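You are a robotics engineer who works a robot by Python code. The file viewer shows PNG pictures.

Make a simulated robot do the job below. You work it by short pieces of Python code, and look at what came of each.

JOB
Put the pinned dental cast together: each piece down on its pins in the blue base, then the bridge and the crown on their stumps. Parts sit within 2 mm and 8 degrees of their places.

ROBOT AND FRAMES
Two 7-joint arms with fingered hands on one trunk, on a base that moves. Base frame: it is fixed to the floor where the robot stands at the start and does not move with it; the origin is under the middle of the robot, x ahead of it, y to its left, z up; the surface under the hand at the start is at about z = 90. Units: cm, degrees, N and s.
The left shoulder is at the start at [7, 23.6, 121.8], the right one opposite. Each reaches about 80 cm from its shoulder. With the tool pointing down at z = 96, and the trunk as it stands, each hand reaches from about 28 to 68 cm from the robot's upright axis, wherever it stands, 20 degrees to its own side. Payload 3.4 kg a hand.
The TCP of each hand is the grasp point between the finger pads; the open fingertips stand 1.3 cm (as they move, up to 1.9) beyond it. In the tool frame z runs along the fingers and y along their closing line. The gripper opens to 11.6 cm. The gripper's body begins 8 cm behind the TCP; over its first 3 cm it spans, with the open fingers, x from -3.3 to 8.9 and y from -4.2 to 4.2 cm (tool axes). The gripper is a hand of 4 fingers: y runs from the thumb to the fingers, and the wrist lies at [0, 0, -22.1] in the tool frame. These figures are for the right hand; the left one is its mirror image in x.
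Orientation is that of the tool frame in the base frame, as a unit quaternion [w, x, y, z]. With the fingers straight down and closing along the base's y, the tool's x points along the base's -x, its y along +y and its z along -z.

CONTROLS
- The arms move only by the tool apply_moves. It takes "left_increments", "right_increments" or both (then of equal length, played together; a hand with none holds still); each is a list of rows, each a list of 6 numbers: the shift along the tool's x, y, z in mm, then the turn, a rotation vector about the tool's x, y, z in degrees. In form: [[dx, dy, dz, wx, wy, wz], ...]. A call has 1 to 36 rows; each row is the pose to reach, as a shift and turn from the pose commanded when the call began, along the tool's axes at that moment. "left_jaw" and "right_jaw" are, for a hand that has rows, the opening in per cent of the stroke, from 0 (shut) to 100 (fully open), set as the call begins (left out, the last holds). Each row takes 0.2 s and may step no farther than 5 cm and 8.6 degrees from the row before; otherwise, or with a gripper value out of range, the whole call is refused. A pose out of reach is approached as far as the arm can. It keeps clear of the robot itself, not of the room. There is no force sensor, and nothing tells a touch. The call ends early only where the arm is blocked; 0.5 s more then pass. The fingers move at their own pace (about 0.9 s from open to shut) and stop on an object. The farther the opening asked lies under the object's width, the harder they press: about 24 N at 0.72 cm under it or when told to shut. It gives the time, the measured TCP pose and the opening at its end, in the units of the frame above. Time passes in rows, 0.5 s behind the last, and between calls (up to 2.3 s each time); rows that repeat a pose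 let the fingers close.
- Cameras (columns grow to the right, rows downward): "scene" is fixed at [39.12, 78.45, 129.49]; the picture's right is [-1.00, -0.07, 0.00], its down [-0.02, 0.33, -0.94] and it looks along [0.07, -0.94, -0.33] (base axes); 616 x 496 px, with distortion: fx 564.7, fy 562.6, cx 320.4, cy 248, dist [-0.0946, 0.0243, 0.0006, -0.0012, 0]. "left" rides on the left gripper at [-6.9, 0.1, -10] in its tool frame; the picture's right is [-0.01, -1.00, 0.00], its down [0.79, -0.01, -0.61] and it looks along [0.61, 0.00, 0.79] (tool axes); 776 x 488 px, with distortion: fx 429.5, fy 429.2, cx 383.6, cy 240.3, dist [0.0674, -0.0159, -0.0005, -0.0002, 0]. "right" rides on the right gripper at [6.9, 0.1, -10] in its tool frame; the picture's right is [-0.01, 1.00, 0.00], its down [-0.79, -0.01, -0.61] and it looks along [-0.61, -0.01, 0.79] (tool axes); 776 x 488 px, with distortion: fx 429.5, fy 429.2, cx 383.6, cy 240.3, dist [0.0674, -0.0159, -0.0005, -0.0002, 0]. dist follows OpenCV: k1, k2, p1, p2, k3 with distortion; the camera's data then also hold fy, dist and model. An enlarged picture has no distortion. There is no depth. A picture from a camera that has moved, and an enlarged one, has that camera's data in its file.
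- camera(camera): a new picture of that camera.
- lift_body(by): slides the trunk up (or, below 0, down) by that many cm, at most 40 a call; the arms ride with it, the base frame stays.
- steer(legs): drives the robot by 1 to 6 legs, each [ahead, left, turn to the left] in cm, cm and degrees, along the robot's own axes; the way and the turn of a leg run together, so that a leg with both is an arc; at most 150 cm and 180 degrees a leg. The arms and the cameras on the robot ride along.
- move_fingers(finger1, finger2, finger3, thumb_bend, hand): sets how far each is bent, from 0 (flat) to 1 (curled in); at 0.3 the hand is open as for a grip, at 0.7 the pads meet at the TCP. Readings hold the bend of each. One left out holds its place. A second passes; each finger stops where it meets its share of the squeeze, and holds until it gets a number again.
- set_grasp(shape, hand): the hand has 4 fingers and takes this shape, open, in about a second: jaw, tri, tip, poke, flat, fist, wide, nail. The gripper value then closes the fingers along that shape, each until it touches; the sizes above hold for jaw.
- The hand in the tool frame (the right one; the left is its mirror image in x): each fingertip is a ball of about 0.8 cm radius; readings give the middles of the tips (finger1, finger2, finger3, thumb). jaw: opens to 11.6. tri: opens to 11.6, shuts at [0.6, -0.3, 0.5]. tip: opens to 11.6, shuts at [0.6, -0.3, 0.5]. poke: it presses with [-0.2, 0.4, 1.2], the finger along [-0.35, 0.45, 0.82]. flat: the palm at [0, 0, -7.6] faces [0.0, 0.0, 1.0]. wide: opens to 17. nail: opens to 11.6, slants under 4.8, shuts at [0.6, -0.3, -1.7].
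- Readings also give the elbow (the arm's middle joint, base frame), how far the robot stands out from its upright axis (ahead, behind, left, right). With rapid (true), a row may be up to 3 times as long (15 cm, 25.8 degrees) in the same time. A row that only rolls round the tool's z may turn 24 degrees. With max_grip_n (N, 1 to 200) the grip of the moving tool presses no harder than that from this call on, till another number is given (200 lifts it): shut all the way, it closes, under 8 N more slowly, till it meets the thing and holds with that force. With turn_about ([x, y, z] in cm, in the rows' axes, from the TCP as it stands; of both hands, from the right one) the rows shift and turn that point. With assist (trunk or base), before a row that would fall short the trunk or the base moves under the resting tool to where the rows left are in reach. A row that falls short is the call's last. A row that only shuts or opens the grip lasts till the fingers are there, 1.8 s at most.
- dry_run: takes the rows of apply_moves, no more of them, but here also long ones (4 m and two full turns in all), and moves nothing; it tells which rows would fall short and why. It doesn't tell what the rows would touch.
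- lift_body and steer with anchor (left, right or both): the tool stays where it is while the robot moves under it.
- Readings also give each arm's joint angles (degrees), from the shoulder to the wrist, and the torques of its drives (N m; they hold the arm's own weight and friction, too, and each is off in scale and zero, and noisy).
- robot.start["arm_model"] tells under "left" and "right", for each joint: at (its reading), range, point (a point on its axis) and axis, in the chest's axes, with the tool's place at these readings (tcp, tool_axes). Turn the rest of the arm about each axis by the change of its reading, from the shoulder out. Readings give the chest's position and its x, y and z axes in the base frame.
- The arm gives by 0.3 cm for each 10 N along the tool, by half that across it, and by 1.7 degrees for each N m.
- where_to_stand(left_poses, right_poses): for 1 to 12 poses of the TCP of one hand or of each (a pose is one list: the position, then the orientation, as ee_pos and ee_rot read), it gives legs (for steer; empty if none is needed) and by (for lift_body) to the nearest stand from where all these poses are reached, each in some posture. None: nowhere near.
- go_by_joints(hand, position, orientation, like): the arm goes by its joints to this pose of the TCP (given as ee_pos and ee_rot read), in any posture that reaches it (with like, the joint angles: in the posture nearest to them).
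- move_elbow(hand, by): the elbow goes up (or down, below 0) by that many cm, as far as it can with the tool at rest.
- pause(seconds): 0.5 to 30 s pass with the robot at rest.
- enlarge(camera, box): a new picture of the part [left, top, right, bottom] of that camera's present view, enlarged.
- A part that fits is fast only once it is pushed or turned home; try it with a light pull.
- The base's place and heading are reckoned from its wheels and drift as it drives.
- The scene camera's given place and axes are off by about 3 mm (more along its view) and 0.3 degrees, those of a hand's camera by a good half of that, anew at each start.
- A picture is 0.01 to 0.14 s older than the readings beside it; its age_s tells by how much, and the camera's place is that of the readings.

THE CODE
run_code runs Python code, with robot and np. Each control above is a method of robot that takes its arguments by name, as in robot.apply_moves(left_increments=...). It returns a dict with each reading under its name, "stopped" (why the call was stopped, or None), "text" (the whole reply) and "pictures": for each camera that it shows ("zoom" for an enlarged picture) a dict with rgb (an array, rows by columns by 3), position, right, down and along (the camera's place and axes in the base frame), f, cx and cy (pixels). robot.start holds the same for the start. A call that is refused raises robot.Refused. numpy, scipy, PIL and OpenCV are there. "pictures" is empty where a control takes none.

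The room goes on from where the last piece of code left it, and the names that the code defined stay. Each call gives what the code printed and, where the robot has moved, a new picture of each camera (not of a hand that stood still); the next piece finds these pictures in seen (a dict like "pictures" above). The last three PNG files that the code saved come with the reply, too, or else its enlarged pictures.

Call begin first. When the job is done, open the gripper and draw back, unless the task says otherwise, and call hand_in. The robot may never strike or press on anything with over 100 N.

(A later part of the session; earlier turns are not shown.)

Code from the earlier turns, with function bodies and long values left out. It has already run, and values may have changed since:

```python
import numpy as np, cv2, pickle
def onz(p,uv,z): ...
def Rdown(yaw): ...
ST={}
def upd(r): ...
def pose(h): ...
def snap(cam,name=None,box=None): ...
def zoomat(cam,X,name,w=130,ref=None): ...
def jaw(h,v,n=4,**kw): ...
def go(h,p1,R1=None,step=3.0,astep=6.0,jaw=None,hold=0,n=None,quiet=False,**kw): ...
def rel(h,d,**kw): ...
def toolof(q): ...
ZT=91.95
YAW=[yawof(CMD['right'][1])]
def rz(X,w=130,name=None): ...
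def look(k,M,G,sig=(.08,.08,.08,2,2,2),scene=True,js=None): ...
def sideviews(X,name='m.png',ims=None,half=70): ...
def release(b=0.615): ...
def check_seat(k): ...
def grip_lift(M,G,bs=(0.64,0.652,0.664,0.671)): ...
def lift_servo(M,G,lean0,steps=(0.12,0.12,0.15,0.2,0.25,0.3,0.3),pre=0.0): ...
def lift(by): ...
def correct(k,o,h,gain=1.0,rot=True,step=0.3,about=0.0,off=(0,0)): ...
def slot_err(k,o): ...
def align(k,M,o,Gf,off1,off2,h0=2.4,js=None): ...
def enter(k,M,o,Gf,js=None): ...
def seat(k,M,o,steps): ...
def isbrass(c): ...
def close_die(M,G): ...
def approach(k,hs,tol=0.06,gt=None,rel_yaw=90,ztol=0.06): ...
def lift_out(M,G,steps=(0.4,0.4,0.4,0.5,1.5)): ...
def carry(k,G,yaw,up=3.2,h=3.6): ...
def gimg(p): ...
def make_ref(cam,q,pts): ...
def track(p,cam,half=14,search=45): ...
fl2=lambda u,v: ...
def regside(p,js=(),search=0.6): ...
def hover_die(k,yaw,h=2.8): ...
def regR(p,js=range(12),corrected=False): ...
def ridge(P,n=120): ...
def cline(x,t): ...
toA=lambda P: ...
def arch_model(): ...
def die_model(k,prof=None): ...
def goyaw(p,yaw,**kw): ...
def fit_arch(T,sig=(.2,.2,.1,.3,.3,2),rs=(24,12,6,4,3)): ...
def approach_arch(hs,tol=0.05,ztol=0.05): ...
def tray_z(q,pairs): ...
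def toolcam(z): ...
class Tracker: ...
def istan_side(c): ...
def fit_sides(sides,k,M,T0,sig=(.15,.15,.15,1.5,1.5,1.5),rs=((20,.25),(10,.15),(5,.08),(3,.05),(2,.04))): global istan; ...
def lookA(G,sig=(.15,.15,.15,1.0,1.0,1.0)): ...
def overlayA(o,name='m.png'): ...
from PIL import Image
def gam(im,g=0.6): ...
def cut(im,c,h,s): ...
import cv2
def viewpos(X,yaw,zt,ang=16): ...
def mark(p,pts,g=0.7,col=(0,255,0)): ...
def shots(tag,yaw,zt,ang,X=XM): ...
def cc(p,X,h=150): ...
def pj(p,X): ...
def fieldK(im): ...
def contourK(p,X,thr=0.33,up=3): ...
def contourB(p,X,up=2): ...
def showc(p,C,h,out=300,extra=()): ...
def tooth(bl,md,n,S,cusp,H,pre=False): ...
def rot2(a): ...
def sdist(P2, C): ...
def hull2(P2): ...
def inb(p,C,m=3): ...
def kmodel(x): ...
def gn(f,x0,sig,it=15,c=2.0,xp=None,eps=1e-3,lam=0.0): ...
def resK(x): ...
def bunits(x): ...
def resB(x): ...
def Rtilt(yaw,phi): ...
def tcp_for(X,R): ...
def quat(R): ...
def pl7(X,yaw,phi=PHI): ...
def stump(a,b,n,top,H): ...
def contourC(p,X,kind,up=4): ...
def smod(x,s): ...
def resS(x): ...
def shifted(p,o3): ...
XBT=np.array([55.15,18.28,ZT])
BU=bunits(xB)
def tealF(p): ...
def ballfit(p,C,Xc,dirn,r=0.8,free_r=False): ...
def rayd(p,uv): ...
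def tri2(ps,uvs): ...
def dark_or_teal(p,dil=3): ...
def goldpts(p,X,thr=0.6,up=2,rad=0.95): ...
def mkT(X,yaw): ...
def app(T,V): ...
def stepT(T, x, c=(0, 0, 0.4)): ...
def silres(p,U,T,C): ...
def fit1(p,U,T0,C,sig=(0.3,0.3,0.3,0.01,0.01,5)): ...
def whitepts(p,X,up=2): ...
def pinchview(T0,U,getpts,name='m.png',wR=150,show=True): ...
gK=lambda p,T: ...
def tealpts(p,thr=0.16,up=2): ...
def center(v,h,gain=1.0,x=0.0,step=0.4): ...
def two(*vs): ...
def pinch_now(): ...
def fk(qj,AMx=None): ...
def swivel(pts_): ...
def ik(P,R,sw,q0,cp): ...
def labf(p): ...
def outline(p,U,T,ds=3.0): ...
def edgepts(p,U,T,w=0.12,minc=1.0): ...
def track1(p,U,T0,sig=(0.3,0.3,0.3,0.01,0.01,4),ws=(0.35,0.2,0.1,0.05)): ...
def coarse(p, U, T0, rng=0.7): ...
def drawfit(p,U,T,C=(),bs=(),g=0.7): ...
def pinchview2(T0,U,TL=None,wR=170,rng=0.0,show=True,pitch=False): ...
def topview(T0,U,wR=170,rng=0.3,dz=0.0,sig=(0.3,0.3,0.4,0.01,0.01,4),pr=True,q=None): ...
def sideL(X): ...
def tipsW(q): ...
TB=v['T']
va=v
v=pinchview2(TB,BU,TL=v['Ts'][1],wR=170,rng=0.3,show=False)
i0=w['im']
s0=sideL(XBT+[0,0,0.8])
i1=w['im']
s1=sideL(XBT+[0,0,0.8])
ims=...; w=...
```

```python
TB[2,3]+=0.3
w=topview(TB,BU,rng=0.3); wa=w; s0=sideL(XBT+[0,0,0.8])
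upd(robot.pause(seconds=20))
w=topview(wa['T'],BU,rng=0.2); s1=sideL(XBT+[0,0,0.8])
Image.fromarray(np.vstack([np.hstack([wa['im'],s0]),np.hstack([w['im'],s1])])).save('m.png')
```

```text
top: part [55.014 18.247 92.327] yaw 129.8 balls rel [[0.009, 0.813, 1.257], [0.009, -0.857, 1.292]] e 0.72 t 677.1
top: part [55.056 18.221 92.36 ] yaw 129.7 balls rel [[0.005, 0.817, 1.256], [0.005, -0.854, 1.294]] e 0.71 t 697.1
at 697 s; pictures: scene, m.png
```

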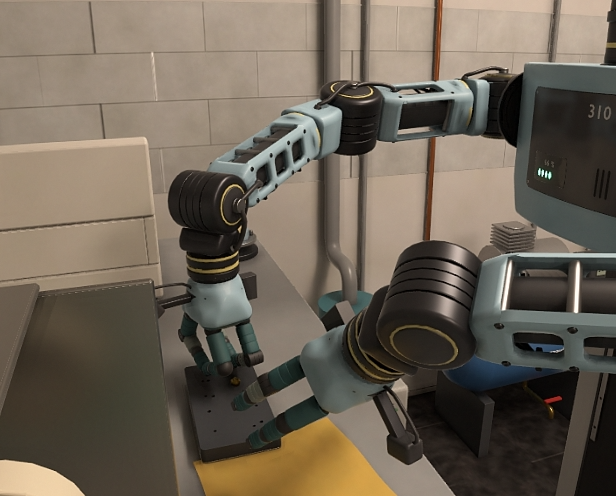

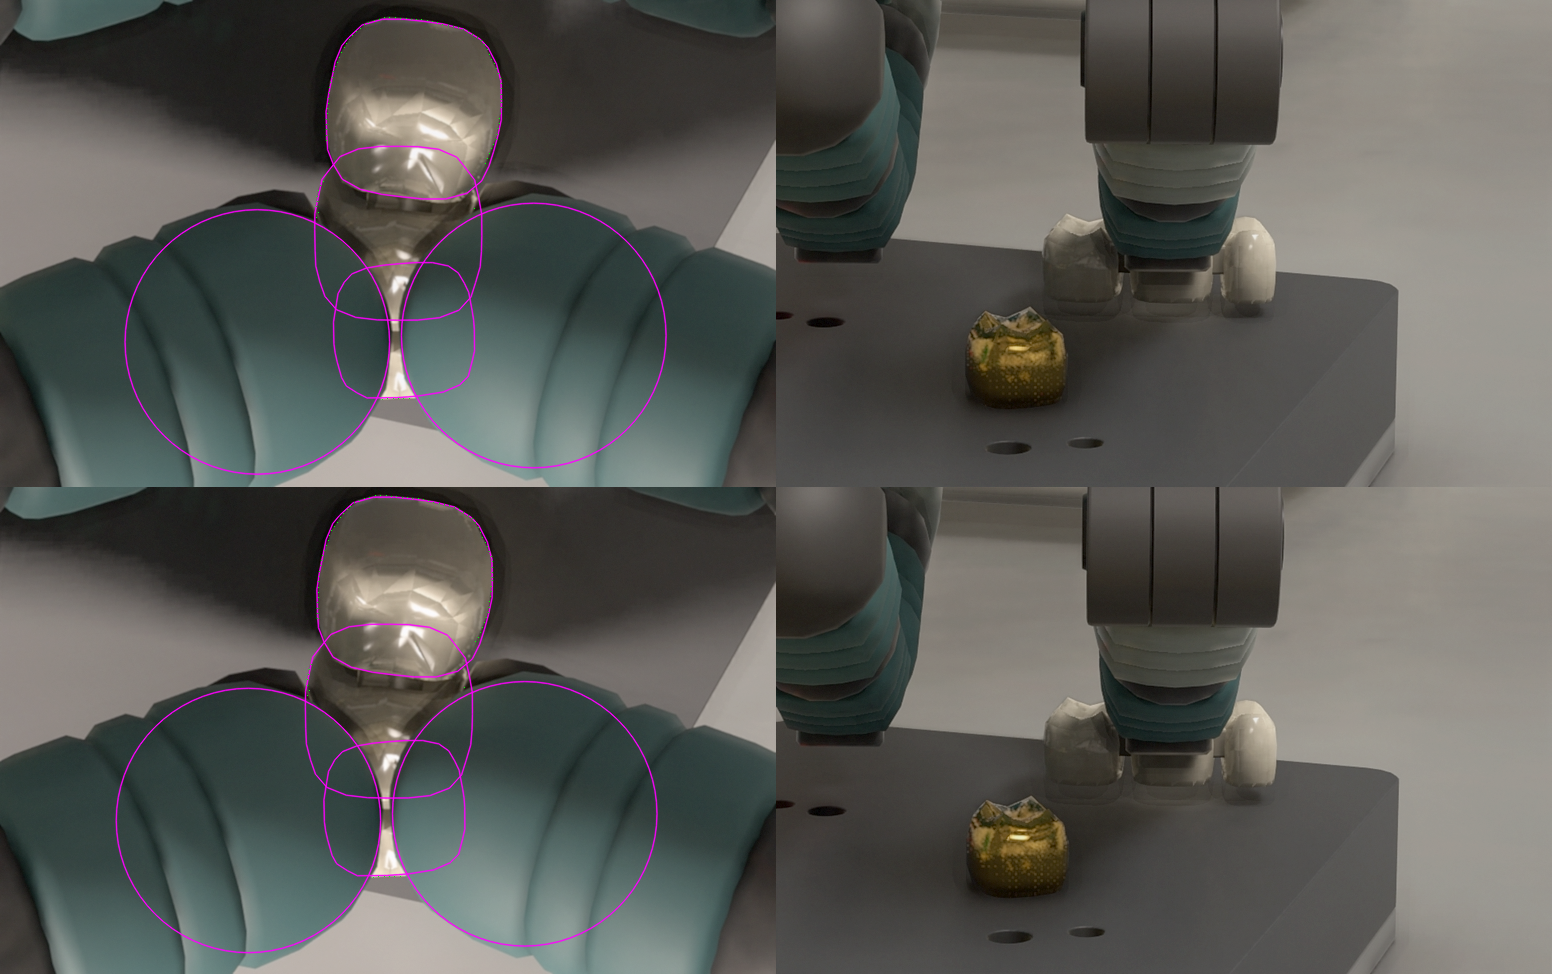

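```python
def Ttool(q): P,R=toolof(q); T=np.eye(4); T[:3,:3]=R; T[:3,3]=P; return T
GB=np.linalg.inv(Ttool(w['q']))@w['T']; print(np.round(GB,3))
rel('right',[0,0,1.5],step=0.4,quiet=True)
rel('right',[-1.5,0,5.0],step=0.8,quiet=True)
def handpics(G,wR=170,wL=130):
    q0=rz(pose('right')[0]+pose('right')[1]@app(G,[0,0,0.5]),wR); Tt=Ttool(q0); T=Tt@G
    qL=zoomat('left',app(T,[0,0,0.4]),None,w=wL); return q0,qL,Tt
HB=[handpics(GB)]
X=pinch_now()
for yw in (175.5,130.5):
    go('right',tcp_for(X,Rdown(yw)),Rdown(yw),step=1,astep=4,quiet=True); YAW[0]=yw
    HB.append(handpics(GB))
Image.fromarray(np.vstack([np.hstack([gam(h[1]['rgb'][::-1,::-1][:,80:700],0.7) for h in HB]),np.hstack([gam(h[0]['rgb'][:,80:700],0.7) for h in HB])])).save('m.png')
```

```text
[[ 0.018 -1.     0.004 -1.91 ]
 [-1.    -0.018  0.001  0.053]
 [-0.001 -0.004 -1.    -0.508]
 [ 0.     0.     0.     1.   ]]
at 706 s; pictures: scene, right, m.png
```

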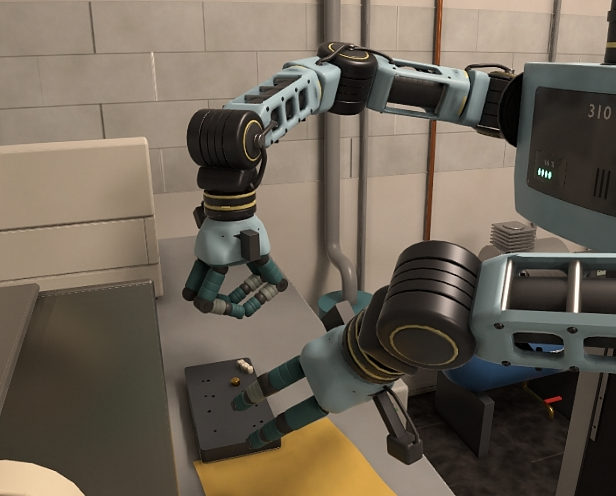

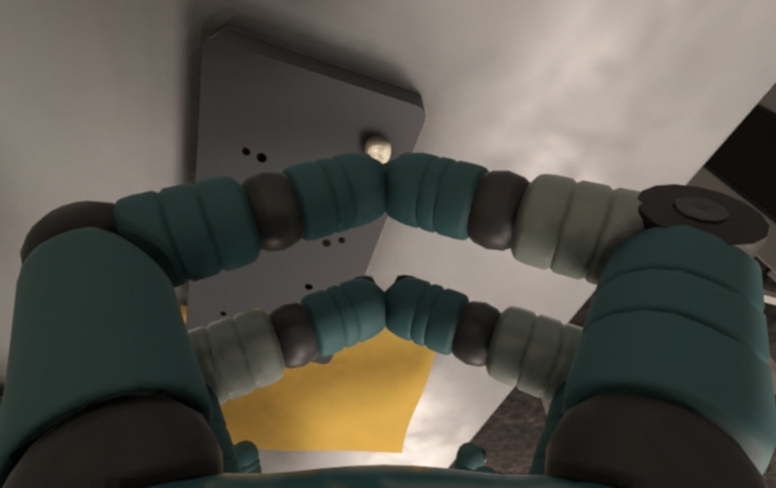

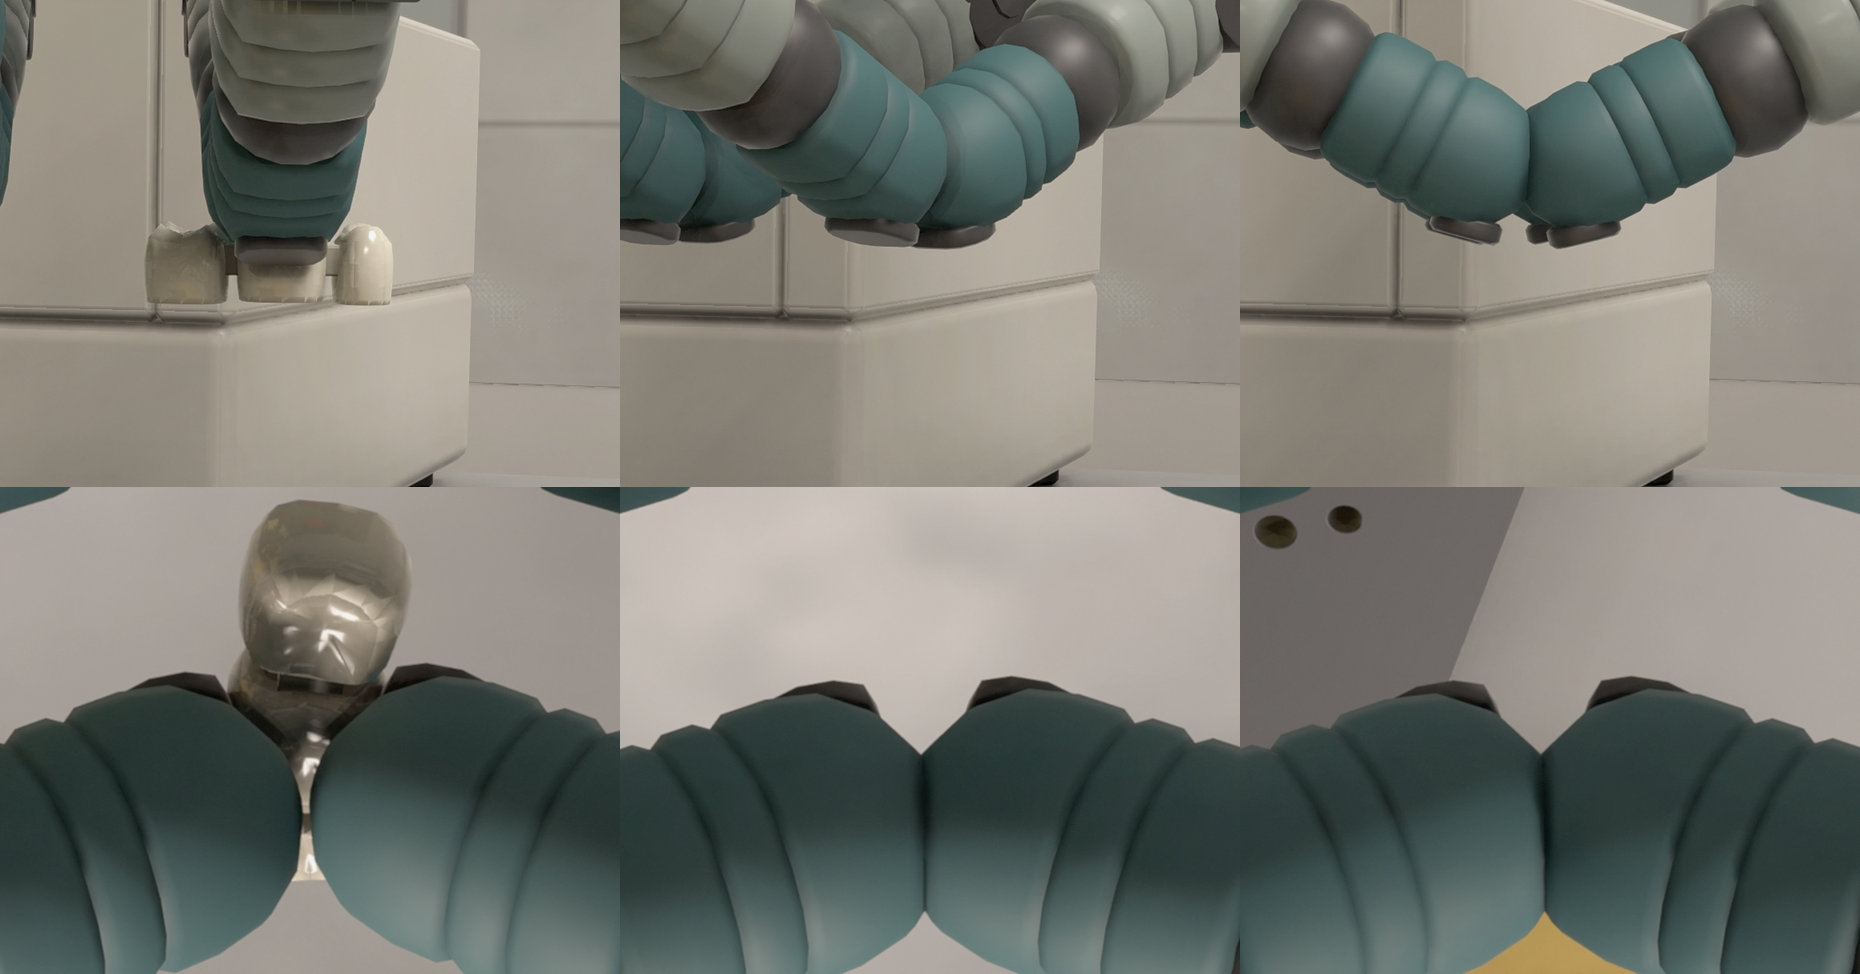

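```python
jaw('right',17,n=5,max_grip_n=5)
S=snap('scene',None,[182,330,282,411])
Xg=np.array([54.0,18.5,92.4])
q=rz(Xg,170); qL=zoomat('left',Xg,None,w=130)
Image.fromarray(np.vstack([np.hstack([gam(q['rgb'],0.7),gam(qL['rgb'][::-1,::-1],0.7)]),np.hstack([gam(cv2.resize(S['rgb'][130:305,230:510],(776,487),interpolation=cv2.INTER_CUBIC),0.7),q['rgb']*0])])).save('m.png')
```

```text
jaw 17 w 2.06 [[1.84, 1.84, -1.64], [-1.84, 1.82, -1.67], [-1.93, -1.8, -1.66], [1.91, -1.76, -1.83]] [0.69, 0.69, 0.69, 0.48] [54.57, 16.86, 98.32]
at 708 s; pictures: scene, right, m.png
```

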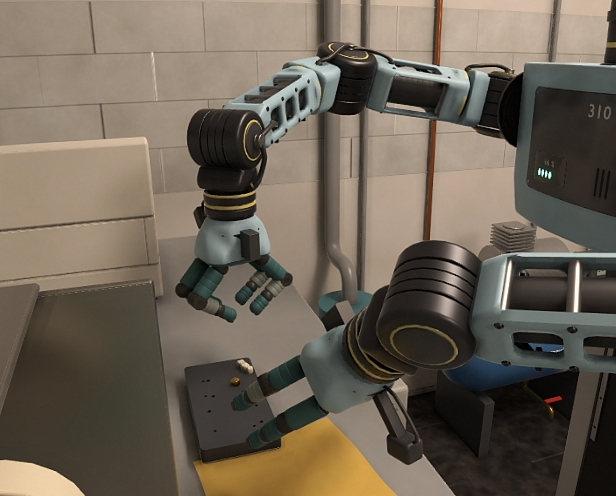

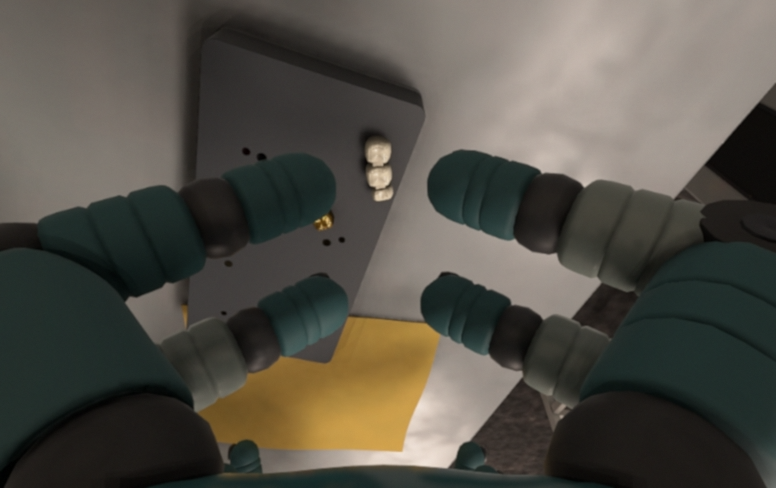

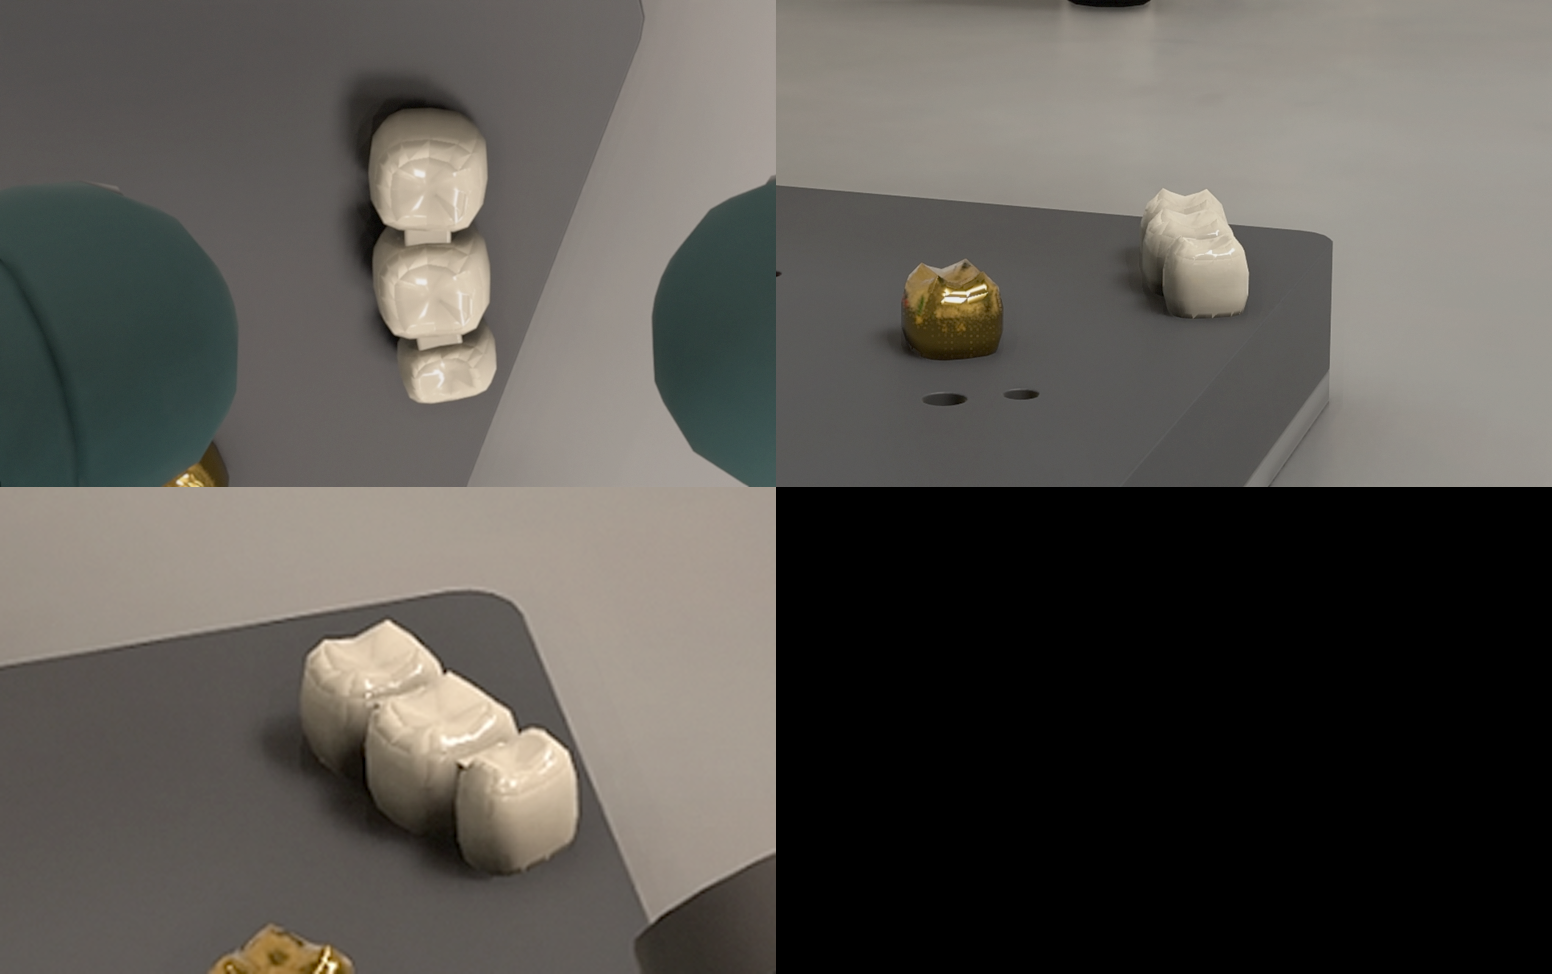

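```python
Xg=np.array(onz(q,(430,295),92.65)); print(Xg)
TB=mkT([Xg[0],Xg[1],91.95],47)
v=pinchview2(TB,BU,wR=200,rng=0.3,show=False) if False else None
qq=rz(Xg+[0.3,-0.8,-0.3],210)
T,C,e=track1(qq,BU,coarse(qq,BU,TB,0.3),sig=(0.3,0.3,0.05,0.01,0.01,8),ws=(0.2,0.12,0.08,0.05)); TB=T
print(np.round(T[:3,3],3),np.degrees(np.arctan2(T[1,0],T[0,0])),e)
def trayedges(p,c0,a0,z=ZT,L=(0.9,4.0),w=0.35):
    # corner c0 (xy), a0 = azimuth of the outward diagonal; fits the two top edges
    Lb=labf(p); x=np.array([c0[0],c0[1],a0],float)
    for ww in (w,0.15,0.06):
        E=[]
        for sgn in (1,-1):
            a=np.radians(x[2]+180+45*sgn); d=np.array([np.cos(a),np.sin(a),0]); n=np.array([np.cos(a+sgn*np.pi/2),np.sin(a+sgn*np.pi/2),0])
            s=np.arange(L[0],L[1],0.05); t=np.arange(-ww,ww,0.005)
            X=np.r_[x[:2],z]+s[:,None,None]*d+t[None,:,None]*n; uv=pj(p,X).astype(np.float32); h,w_=Lb.shape[:2]
            ok=(uv[...,0].min(1)>1)&(uv[...,1].min(1)>1)&(uv[...,0].max(1)<w_-2)&(uv[...,1].max(1)<h-2)
            pr=cv2.remap(Lb,uv[...,0],uv[...,1],cv2.INTER_LINEAR); occ=cv2.remap(p['_occ'].astype(np.float32),uv[...,0],uv[...,1],cv2.INTER_LINEAR).max(1)>0
            g=np.linalg.norm(pr[:,4:]-pr[:,:-4],axis=2); j=g.argmax(1); ok&=~occ&(g.max(1)>0.8)
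            E.append((sgn,X[np.arange(len(s)),j+2][ok]))
        def f(y):
            r=[]
            for sgn,Xe in E:
                a=np.radians(y[2]+180+45*sgn+sgn*90); r.append((Xe[:,:2]-y[:2])@np.array([np.cos(a),np.sin(a)])/0.01)
            return np.concatenate(r)
        x,r,sd=gn(f,x,(0.5,0.5,5),it=9)
    return x,E,np.median(abs(r))*0.01
im=drawfit(qq,BU,T,C)
Image.fromarray(im).save('m.png')
```

```text
[53.287 18.603 92.65 ]
[53.303 18.573 91.978] 45.97264631623866 0.6413942251357088
at 708 s; pictures: m.png
```

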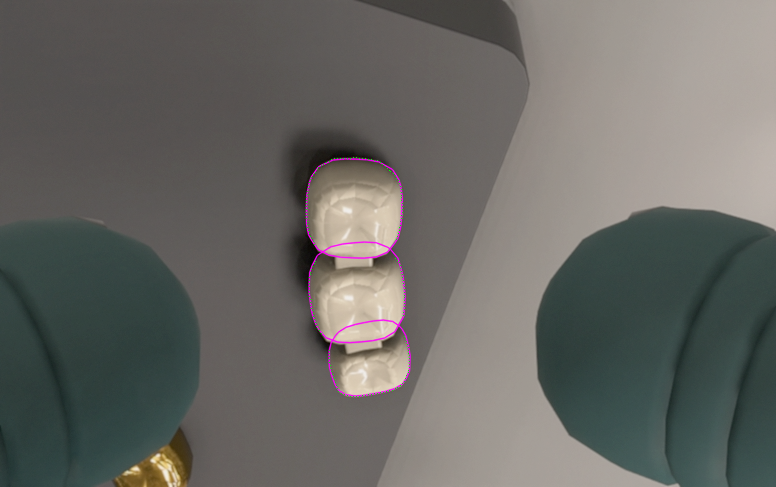

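```python
c0=np.array(onz(qq,(540,58),ZT)); print(c0)
xc,E,e=trayedges(qq,c0,247,L=(0.9,4.5)); print('corner',xc,e,[len(x[1]) for x in E])
def plan(p,c,a,half=2.5,s=140,z=ZT):
    # plan view: picture up = azimuth a
    a=np.radians(a); up=np.array([np.cos(a),np.sin(a),0]); rt=np.array([np.sin(a),-np.cos(a),0]); n=int(2*half*s)
    g=(np.arange(n)-n/2)/s; X=np.r_[c[:2],z]+g[None,:,None]*rt-g[:,None,None]*up; uv=pj(p,X).astype(np.float32)
    im=cv2.remap(gam(p['rgb'],0.7),uv[...,0],uv[...,1],cv2.INTER_CUBIC)
    to=lambda Y:(int(round(n/2+((np.array(Y[:2])-c[:2])@rt[:2])*s)),int(round(n/2-((np.array(Y[:2])-c[:2])@up[:2])*s)))
    return im,to
im,to=plan(qq,xc,xc[2],half=2.0,s=200)
for sgn in(1,-1):
    a=np.radians(xc[2]+180+45*sgn); cv2.line(im,to(xc[:2]),to(xc[:2]+3*np.array([np.cos(a),np.sin(a)])),(255,0,255),1)
dv=np.array([np.cos(np.radians(xc[2])),np.sin(np.radians(xc[2]))])
for d in (0.1,0.2,0.3,0.4,0.5): cv2.circle(im,to(xc[:2]-d*dv),2,(0,255,0),-1)
Image.fromarray(im).save('m.png')
```

```text
[53.48  15.346 91.95 ]
corner [ 53.447  15.339 247.576] 0.00024573661566892587 [72, 20]
at 708 s; pictures: m.png
```

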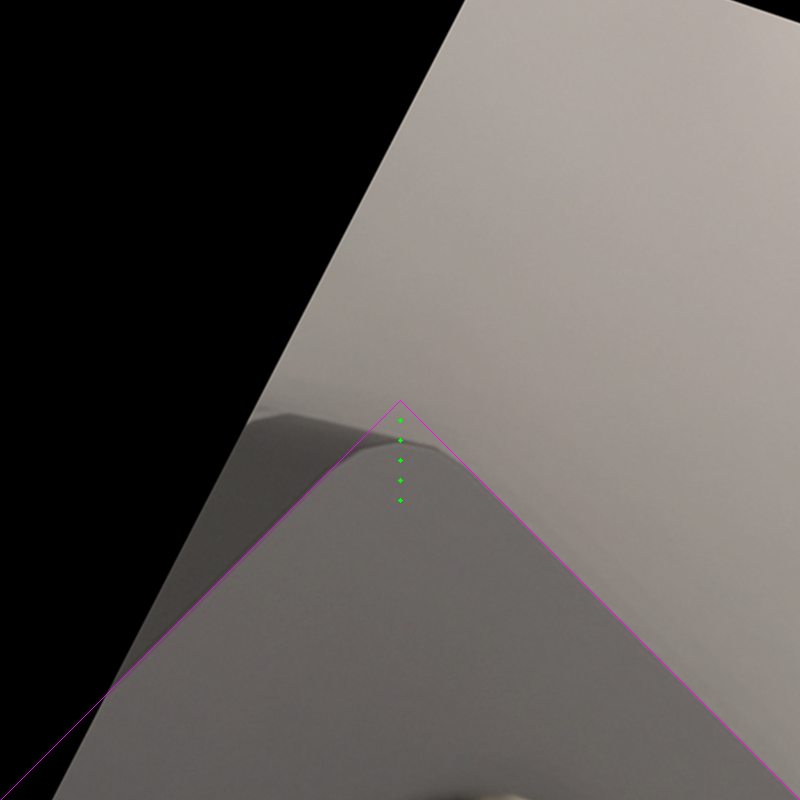

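```python
XCN=np.r_[xc[:2],ZT]; ACN=xc[2]
RN=Rdown(136); YAW[0]=136
go('right',tcp_for([53.3,18.57,96.0],RN),RN,step=1.2,quiet=True)
go('right',tcp_for([53.3,18.57,94.3],RN),RN,step=0.8,quiet=True)
TB[2,3]=ZT
v=pinchview2(TB,BU,wR=190,rng=0.5); TB=v['T']
w=topview(TB,BU,q=v['q'])
```

```text
part [53.415 18.5   92.046] yaw 46.0 pitch 0.0 balls rel [[-0.128, 1.54, 2.149], [-0.146, -1.997, 2.149]] t 710.1
top: part [53.31  18.519 91.956] yaw 46.0 balls rel [[-0.22, 1.572, 2.077], [-0.22, -2.031, 2.095]] e 0.88 t 710.1
at 710 s; pictures: scene, right, m.png
```

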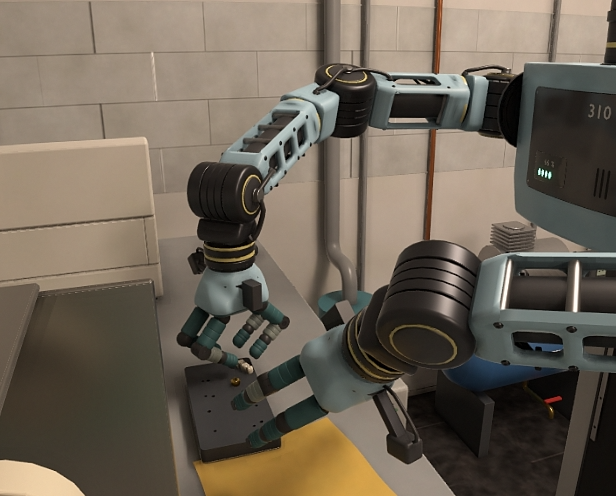

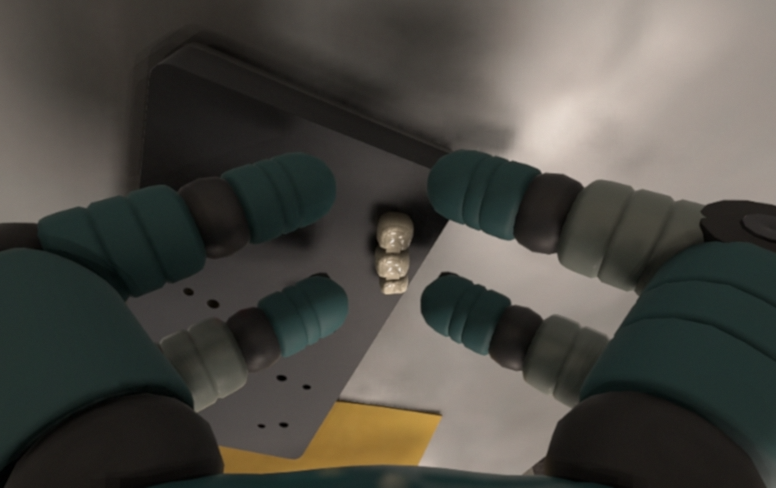

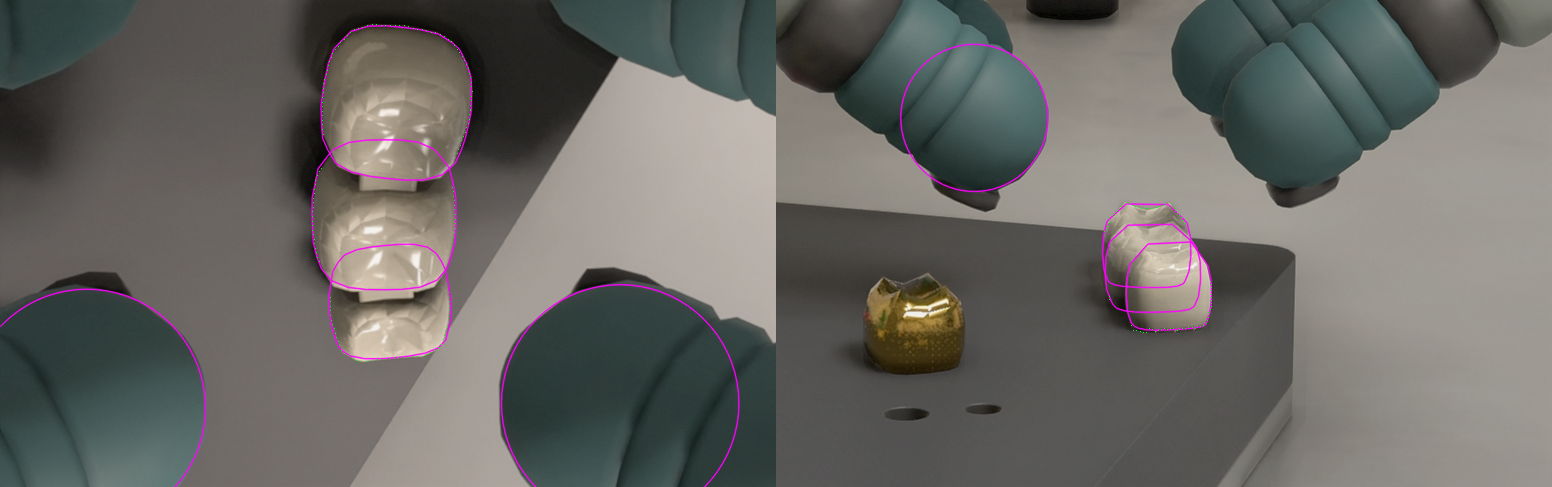

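```python
center(v,1.45,x=0.03,step=0.25)
v=pinchview2(TB,BU,TL=v['Ts'][1],wR=190,rng=0.3,show=False); TB=v['T']; va=v
center(v,1.1,x=0.03,gain=0.8,step=0.12)
v=pinchview2(TB,BU,TL=v['Ts'][1],wR=190,rng=0.3,show=False)
w=topview(TB,BU,q=v['q']); two(va,v)
```

```text
part [53.469 18.457 92.029] yaw 46.0 pitch 0.0 balls rel [[0.25, 1.677, 1.422], [0.232, -1.892, 1.422]] t 711.4
part [53.489 18.484 92.02 ] yaw 46.0 pitch 0.0 balls rel [[0.11, 1.691, 1.197], [0.082, -1.851, 1.197]] t 712.4
top: part [53.439 18.522 91.957] yaw 46.0 balls rel [[0.019, 1.722, 1.112], [0.019, -1.878, 1.14]] e 1.00 t 712.4
at 712 s; pictures: scene, right, m.png
```

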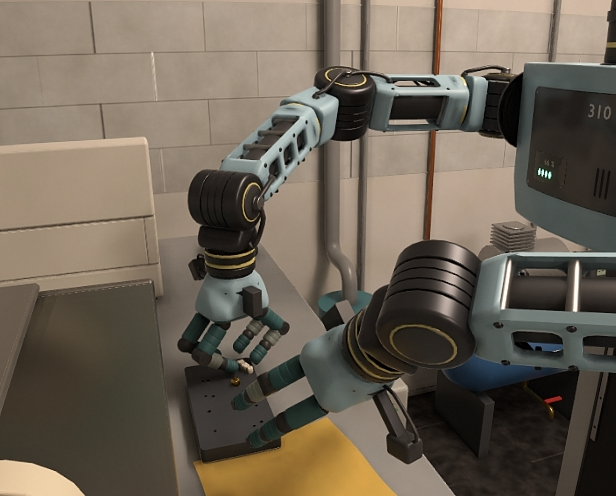

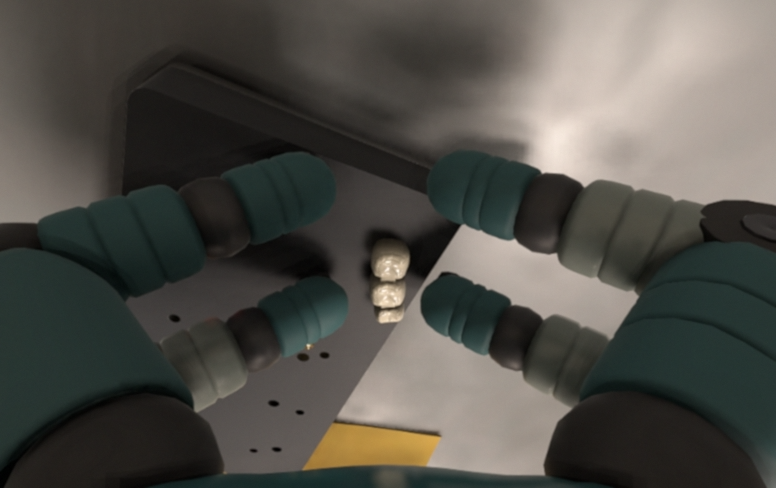

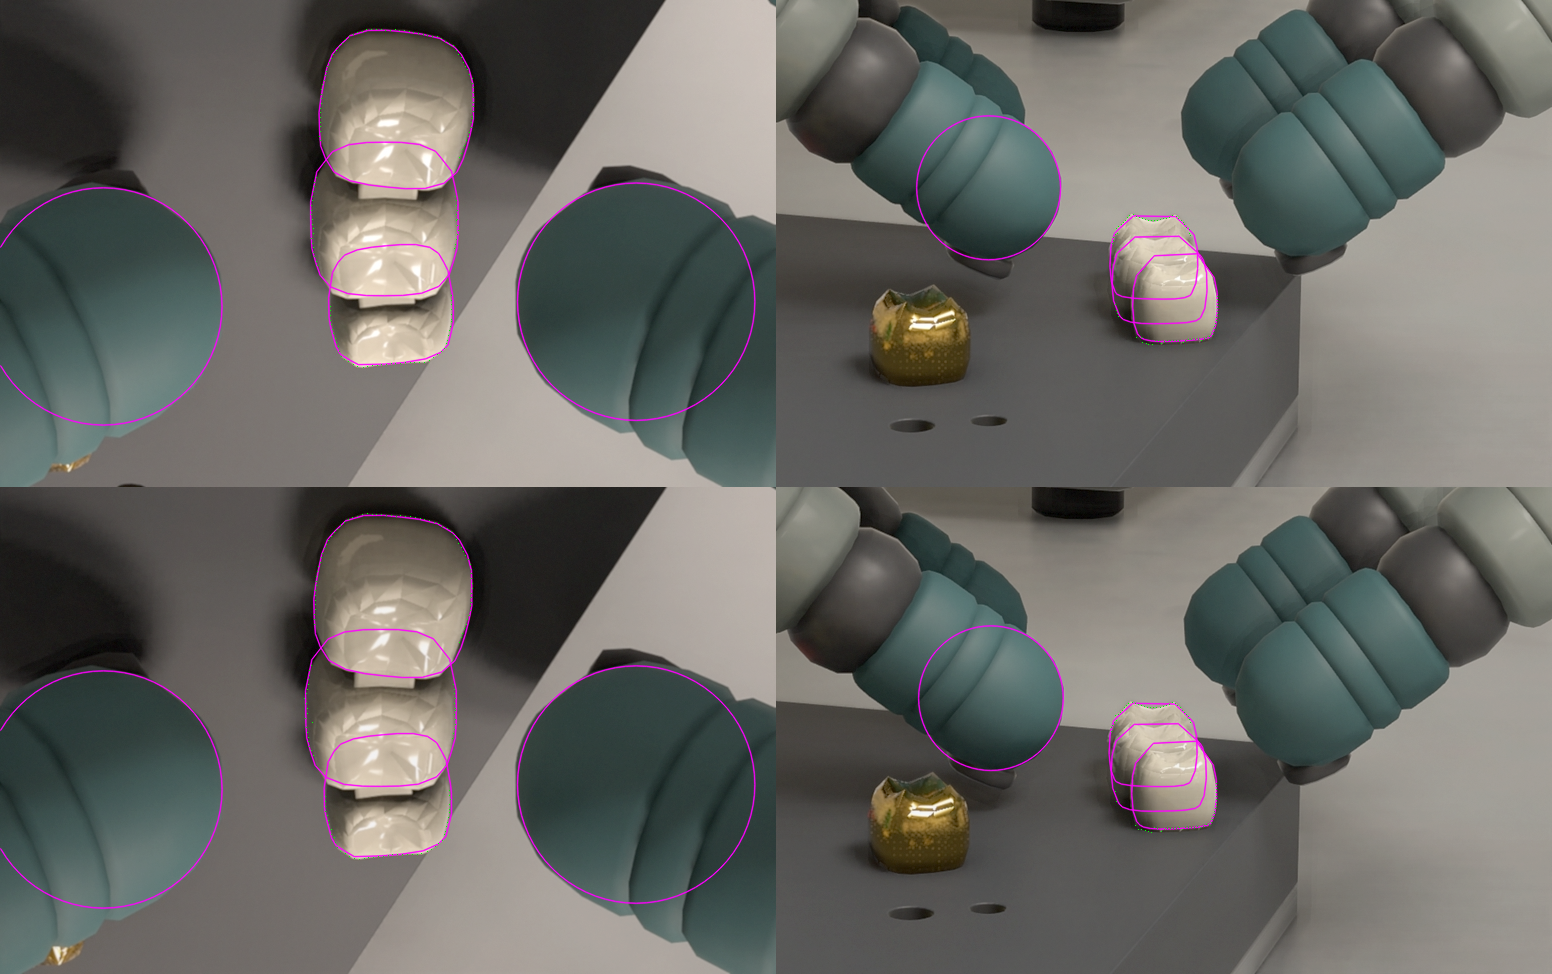

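```python
center(v,1.13,x=0.03,gain=0.9,step=0.1)
jaw('right',11,n=4,max_grip_n=12)
v=pinchview2(TB,BU,TL=v['Ts'][1],wR=190,rng=0.3,show=False); va=v
m=np.mean(v['rel'],0)
if abs(m[1])<0.08 and m[2]>1.04:
    jaw('right',0,n=6,max_grip_n=12)
    v=pinchview2(TB,BU,TL=v['Ts'][1],wR=190,rng=0.3,show=False)
two(va,v)
```

```text
jaw 11 w 1.26 [[1.94, 1.38, -1.69], [-1.91, 1.38, -1.9], [-1.92, -1.41, -1.76], [1.9, -1.44, -1.72]] [0.71, 0.72, 0.72, 0.48] [54.74, 17.11, 91.43]
part [53.377 18.568 92.062] yaw 45.9 pitch 0.0 balls rel [[-0.019, 1.489, 1.148], [-0.044, -1.284, 1.148]] t 714.3
at 714 s; pictures: scene, right, m.png
```

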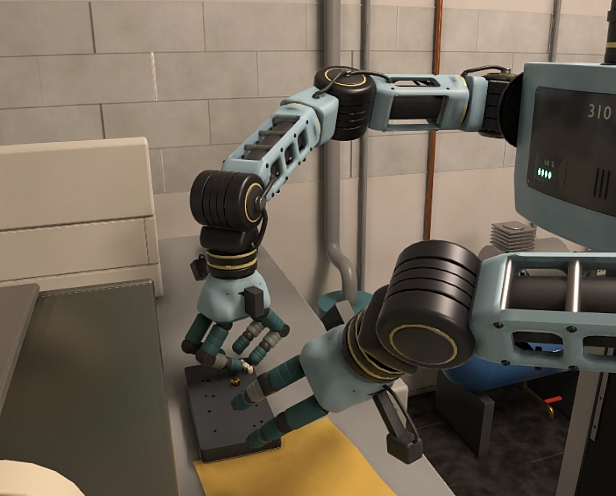

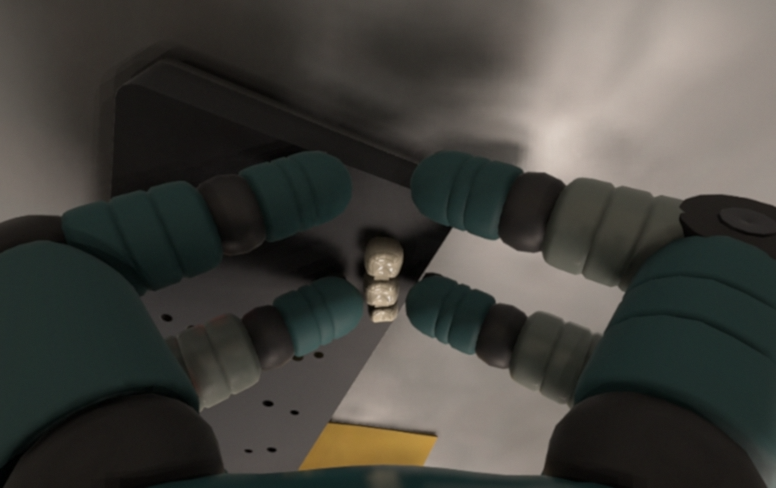

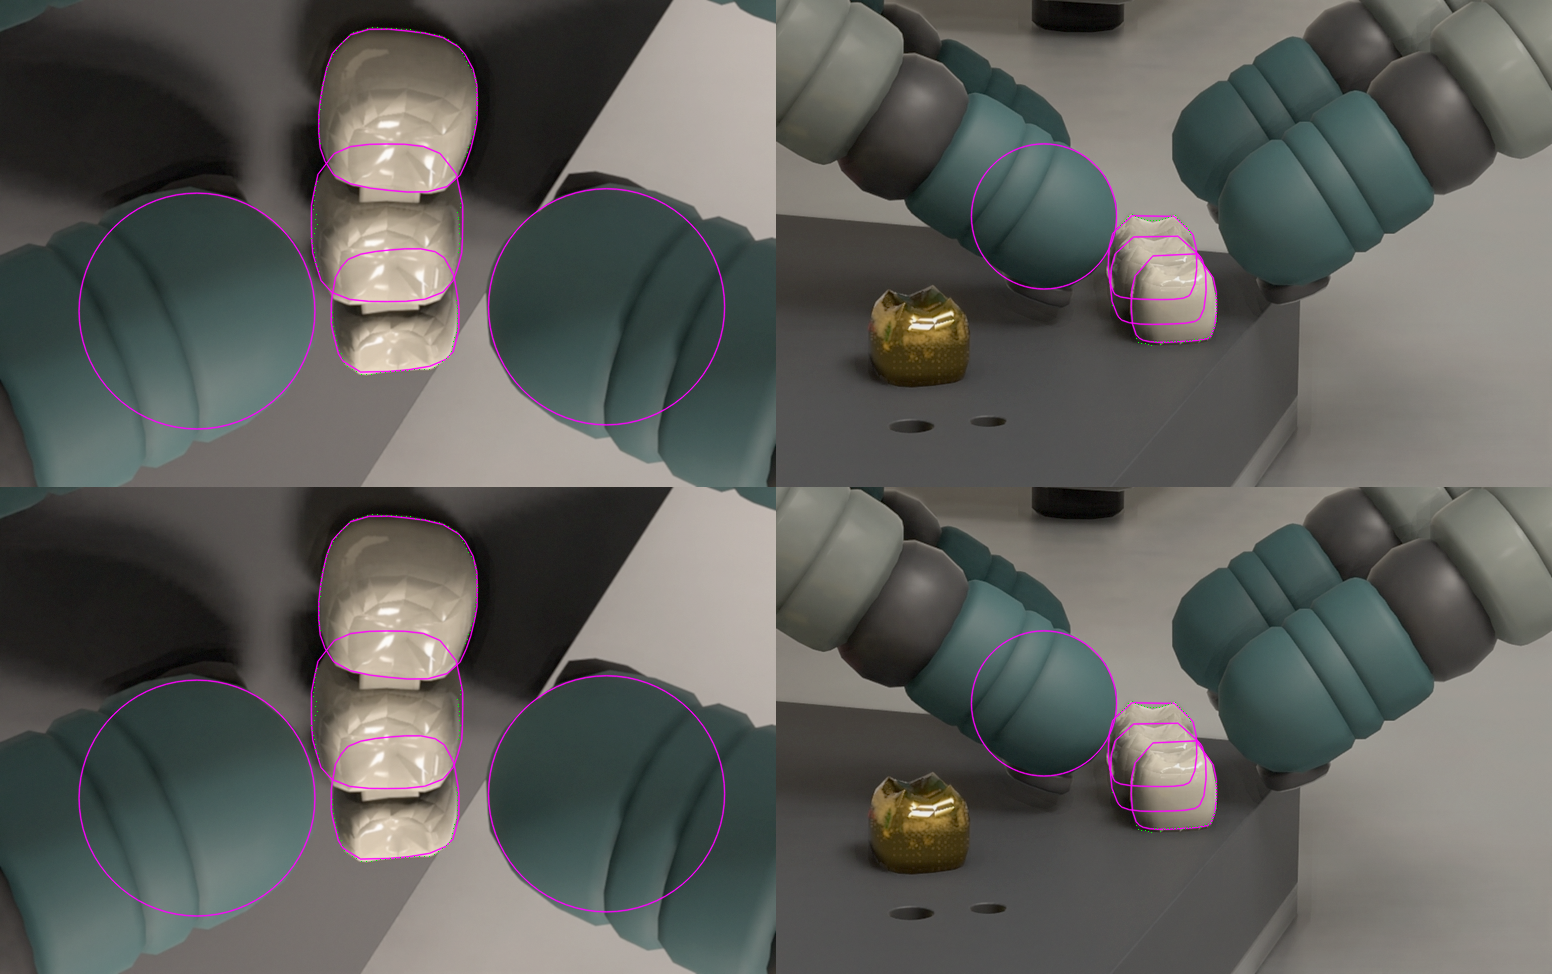

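```python
def settle(s=0.6): upd(robot.pause(seconds=s))
rel('right',v['F']@np.array([0.03,-0.07,0]),step=0.1,quiet=True); settle()
v=pinchview2(TB,BU,TL=v['Ts'][1],wR=190,rng=0.3,show=False); va=v
m=np.mean(v['rel'],0)
if abs(m[1])<0.07 and m[2]>1.04:
    jaw('right',0,n=6,max_grip_n=12)
    v=pinchview2(TB,BU,TL=v['Ts'][1],wR=190,rng=0.3,show=False)
two(va,v)
```

```text
part [53.377 18.566 92.066] yaw 46.0 pitch 0.0 balls rel [[-0.012, 1.514, 1.134], [-0.038, -1.309, 1.134]] t 715.2
at 715 s; pictures: scene, m.png
```

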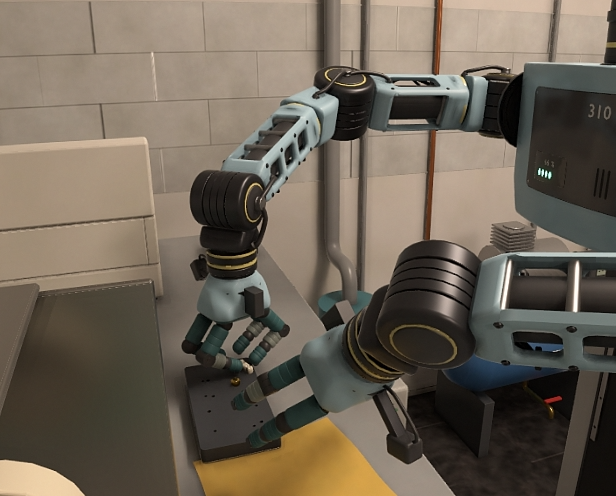

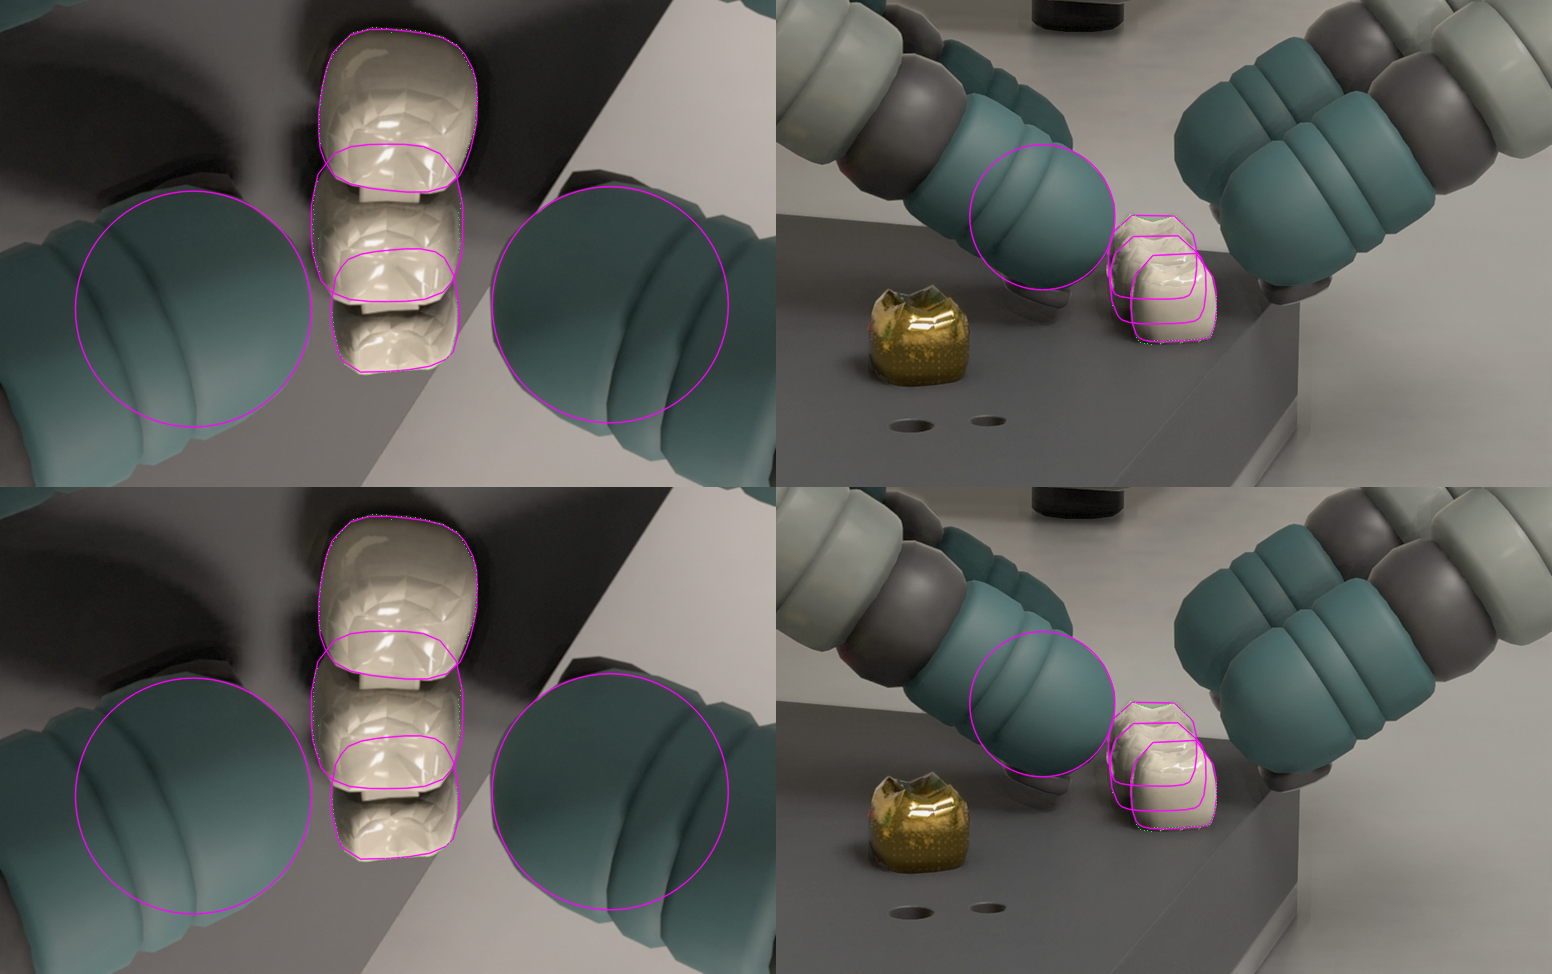

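```python
for i in range(3):
    rel('right',v['F']@np.array([0.0,-0.04,0]),step=0.1,quiet=True)
    v=pinchview2(TB,BU,TL=v['Ts'][1],wR=190,rng=0.3,show=False); va=v
    m=np.mean(v['rel'],0)
    if m[1]<0.07: break
if abs(m[1])<0.07 and m[2]>1.04:
    jaw('right',0,n=6,max_grip_n=12)
    v=pinchview2(TB,BU,TL=v['Ts'][1],wR=190,rng=0.3,show=False)
two(va,v)
```

```text
part [53.526 18.529 92.018] yaw 46.0 pitch 0.0 balls rel [[-0.084, 1.429, 1.176], [-0.105, -1.368, 1.176]] t 715.8
jaw 0 w 0.01 [[1.96, 0.59, -1.82], [-1.96, 0.83, -1.7], [-1.85, -0.9, -1.69], [1.86, -0.52, -1.78]] [0.77, 0.75, 0.75, 0.55] [54.63, 17.23, 91.46]
part [53.525 18.48  92.051] yaw 46.2 pitch 0.0 balls rel [[-0.139, 0.857, 1.209], [-0.167, -0.854, 1.209]] t 718.0
at 718 s; pictures: scene, right, m.png
```

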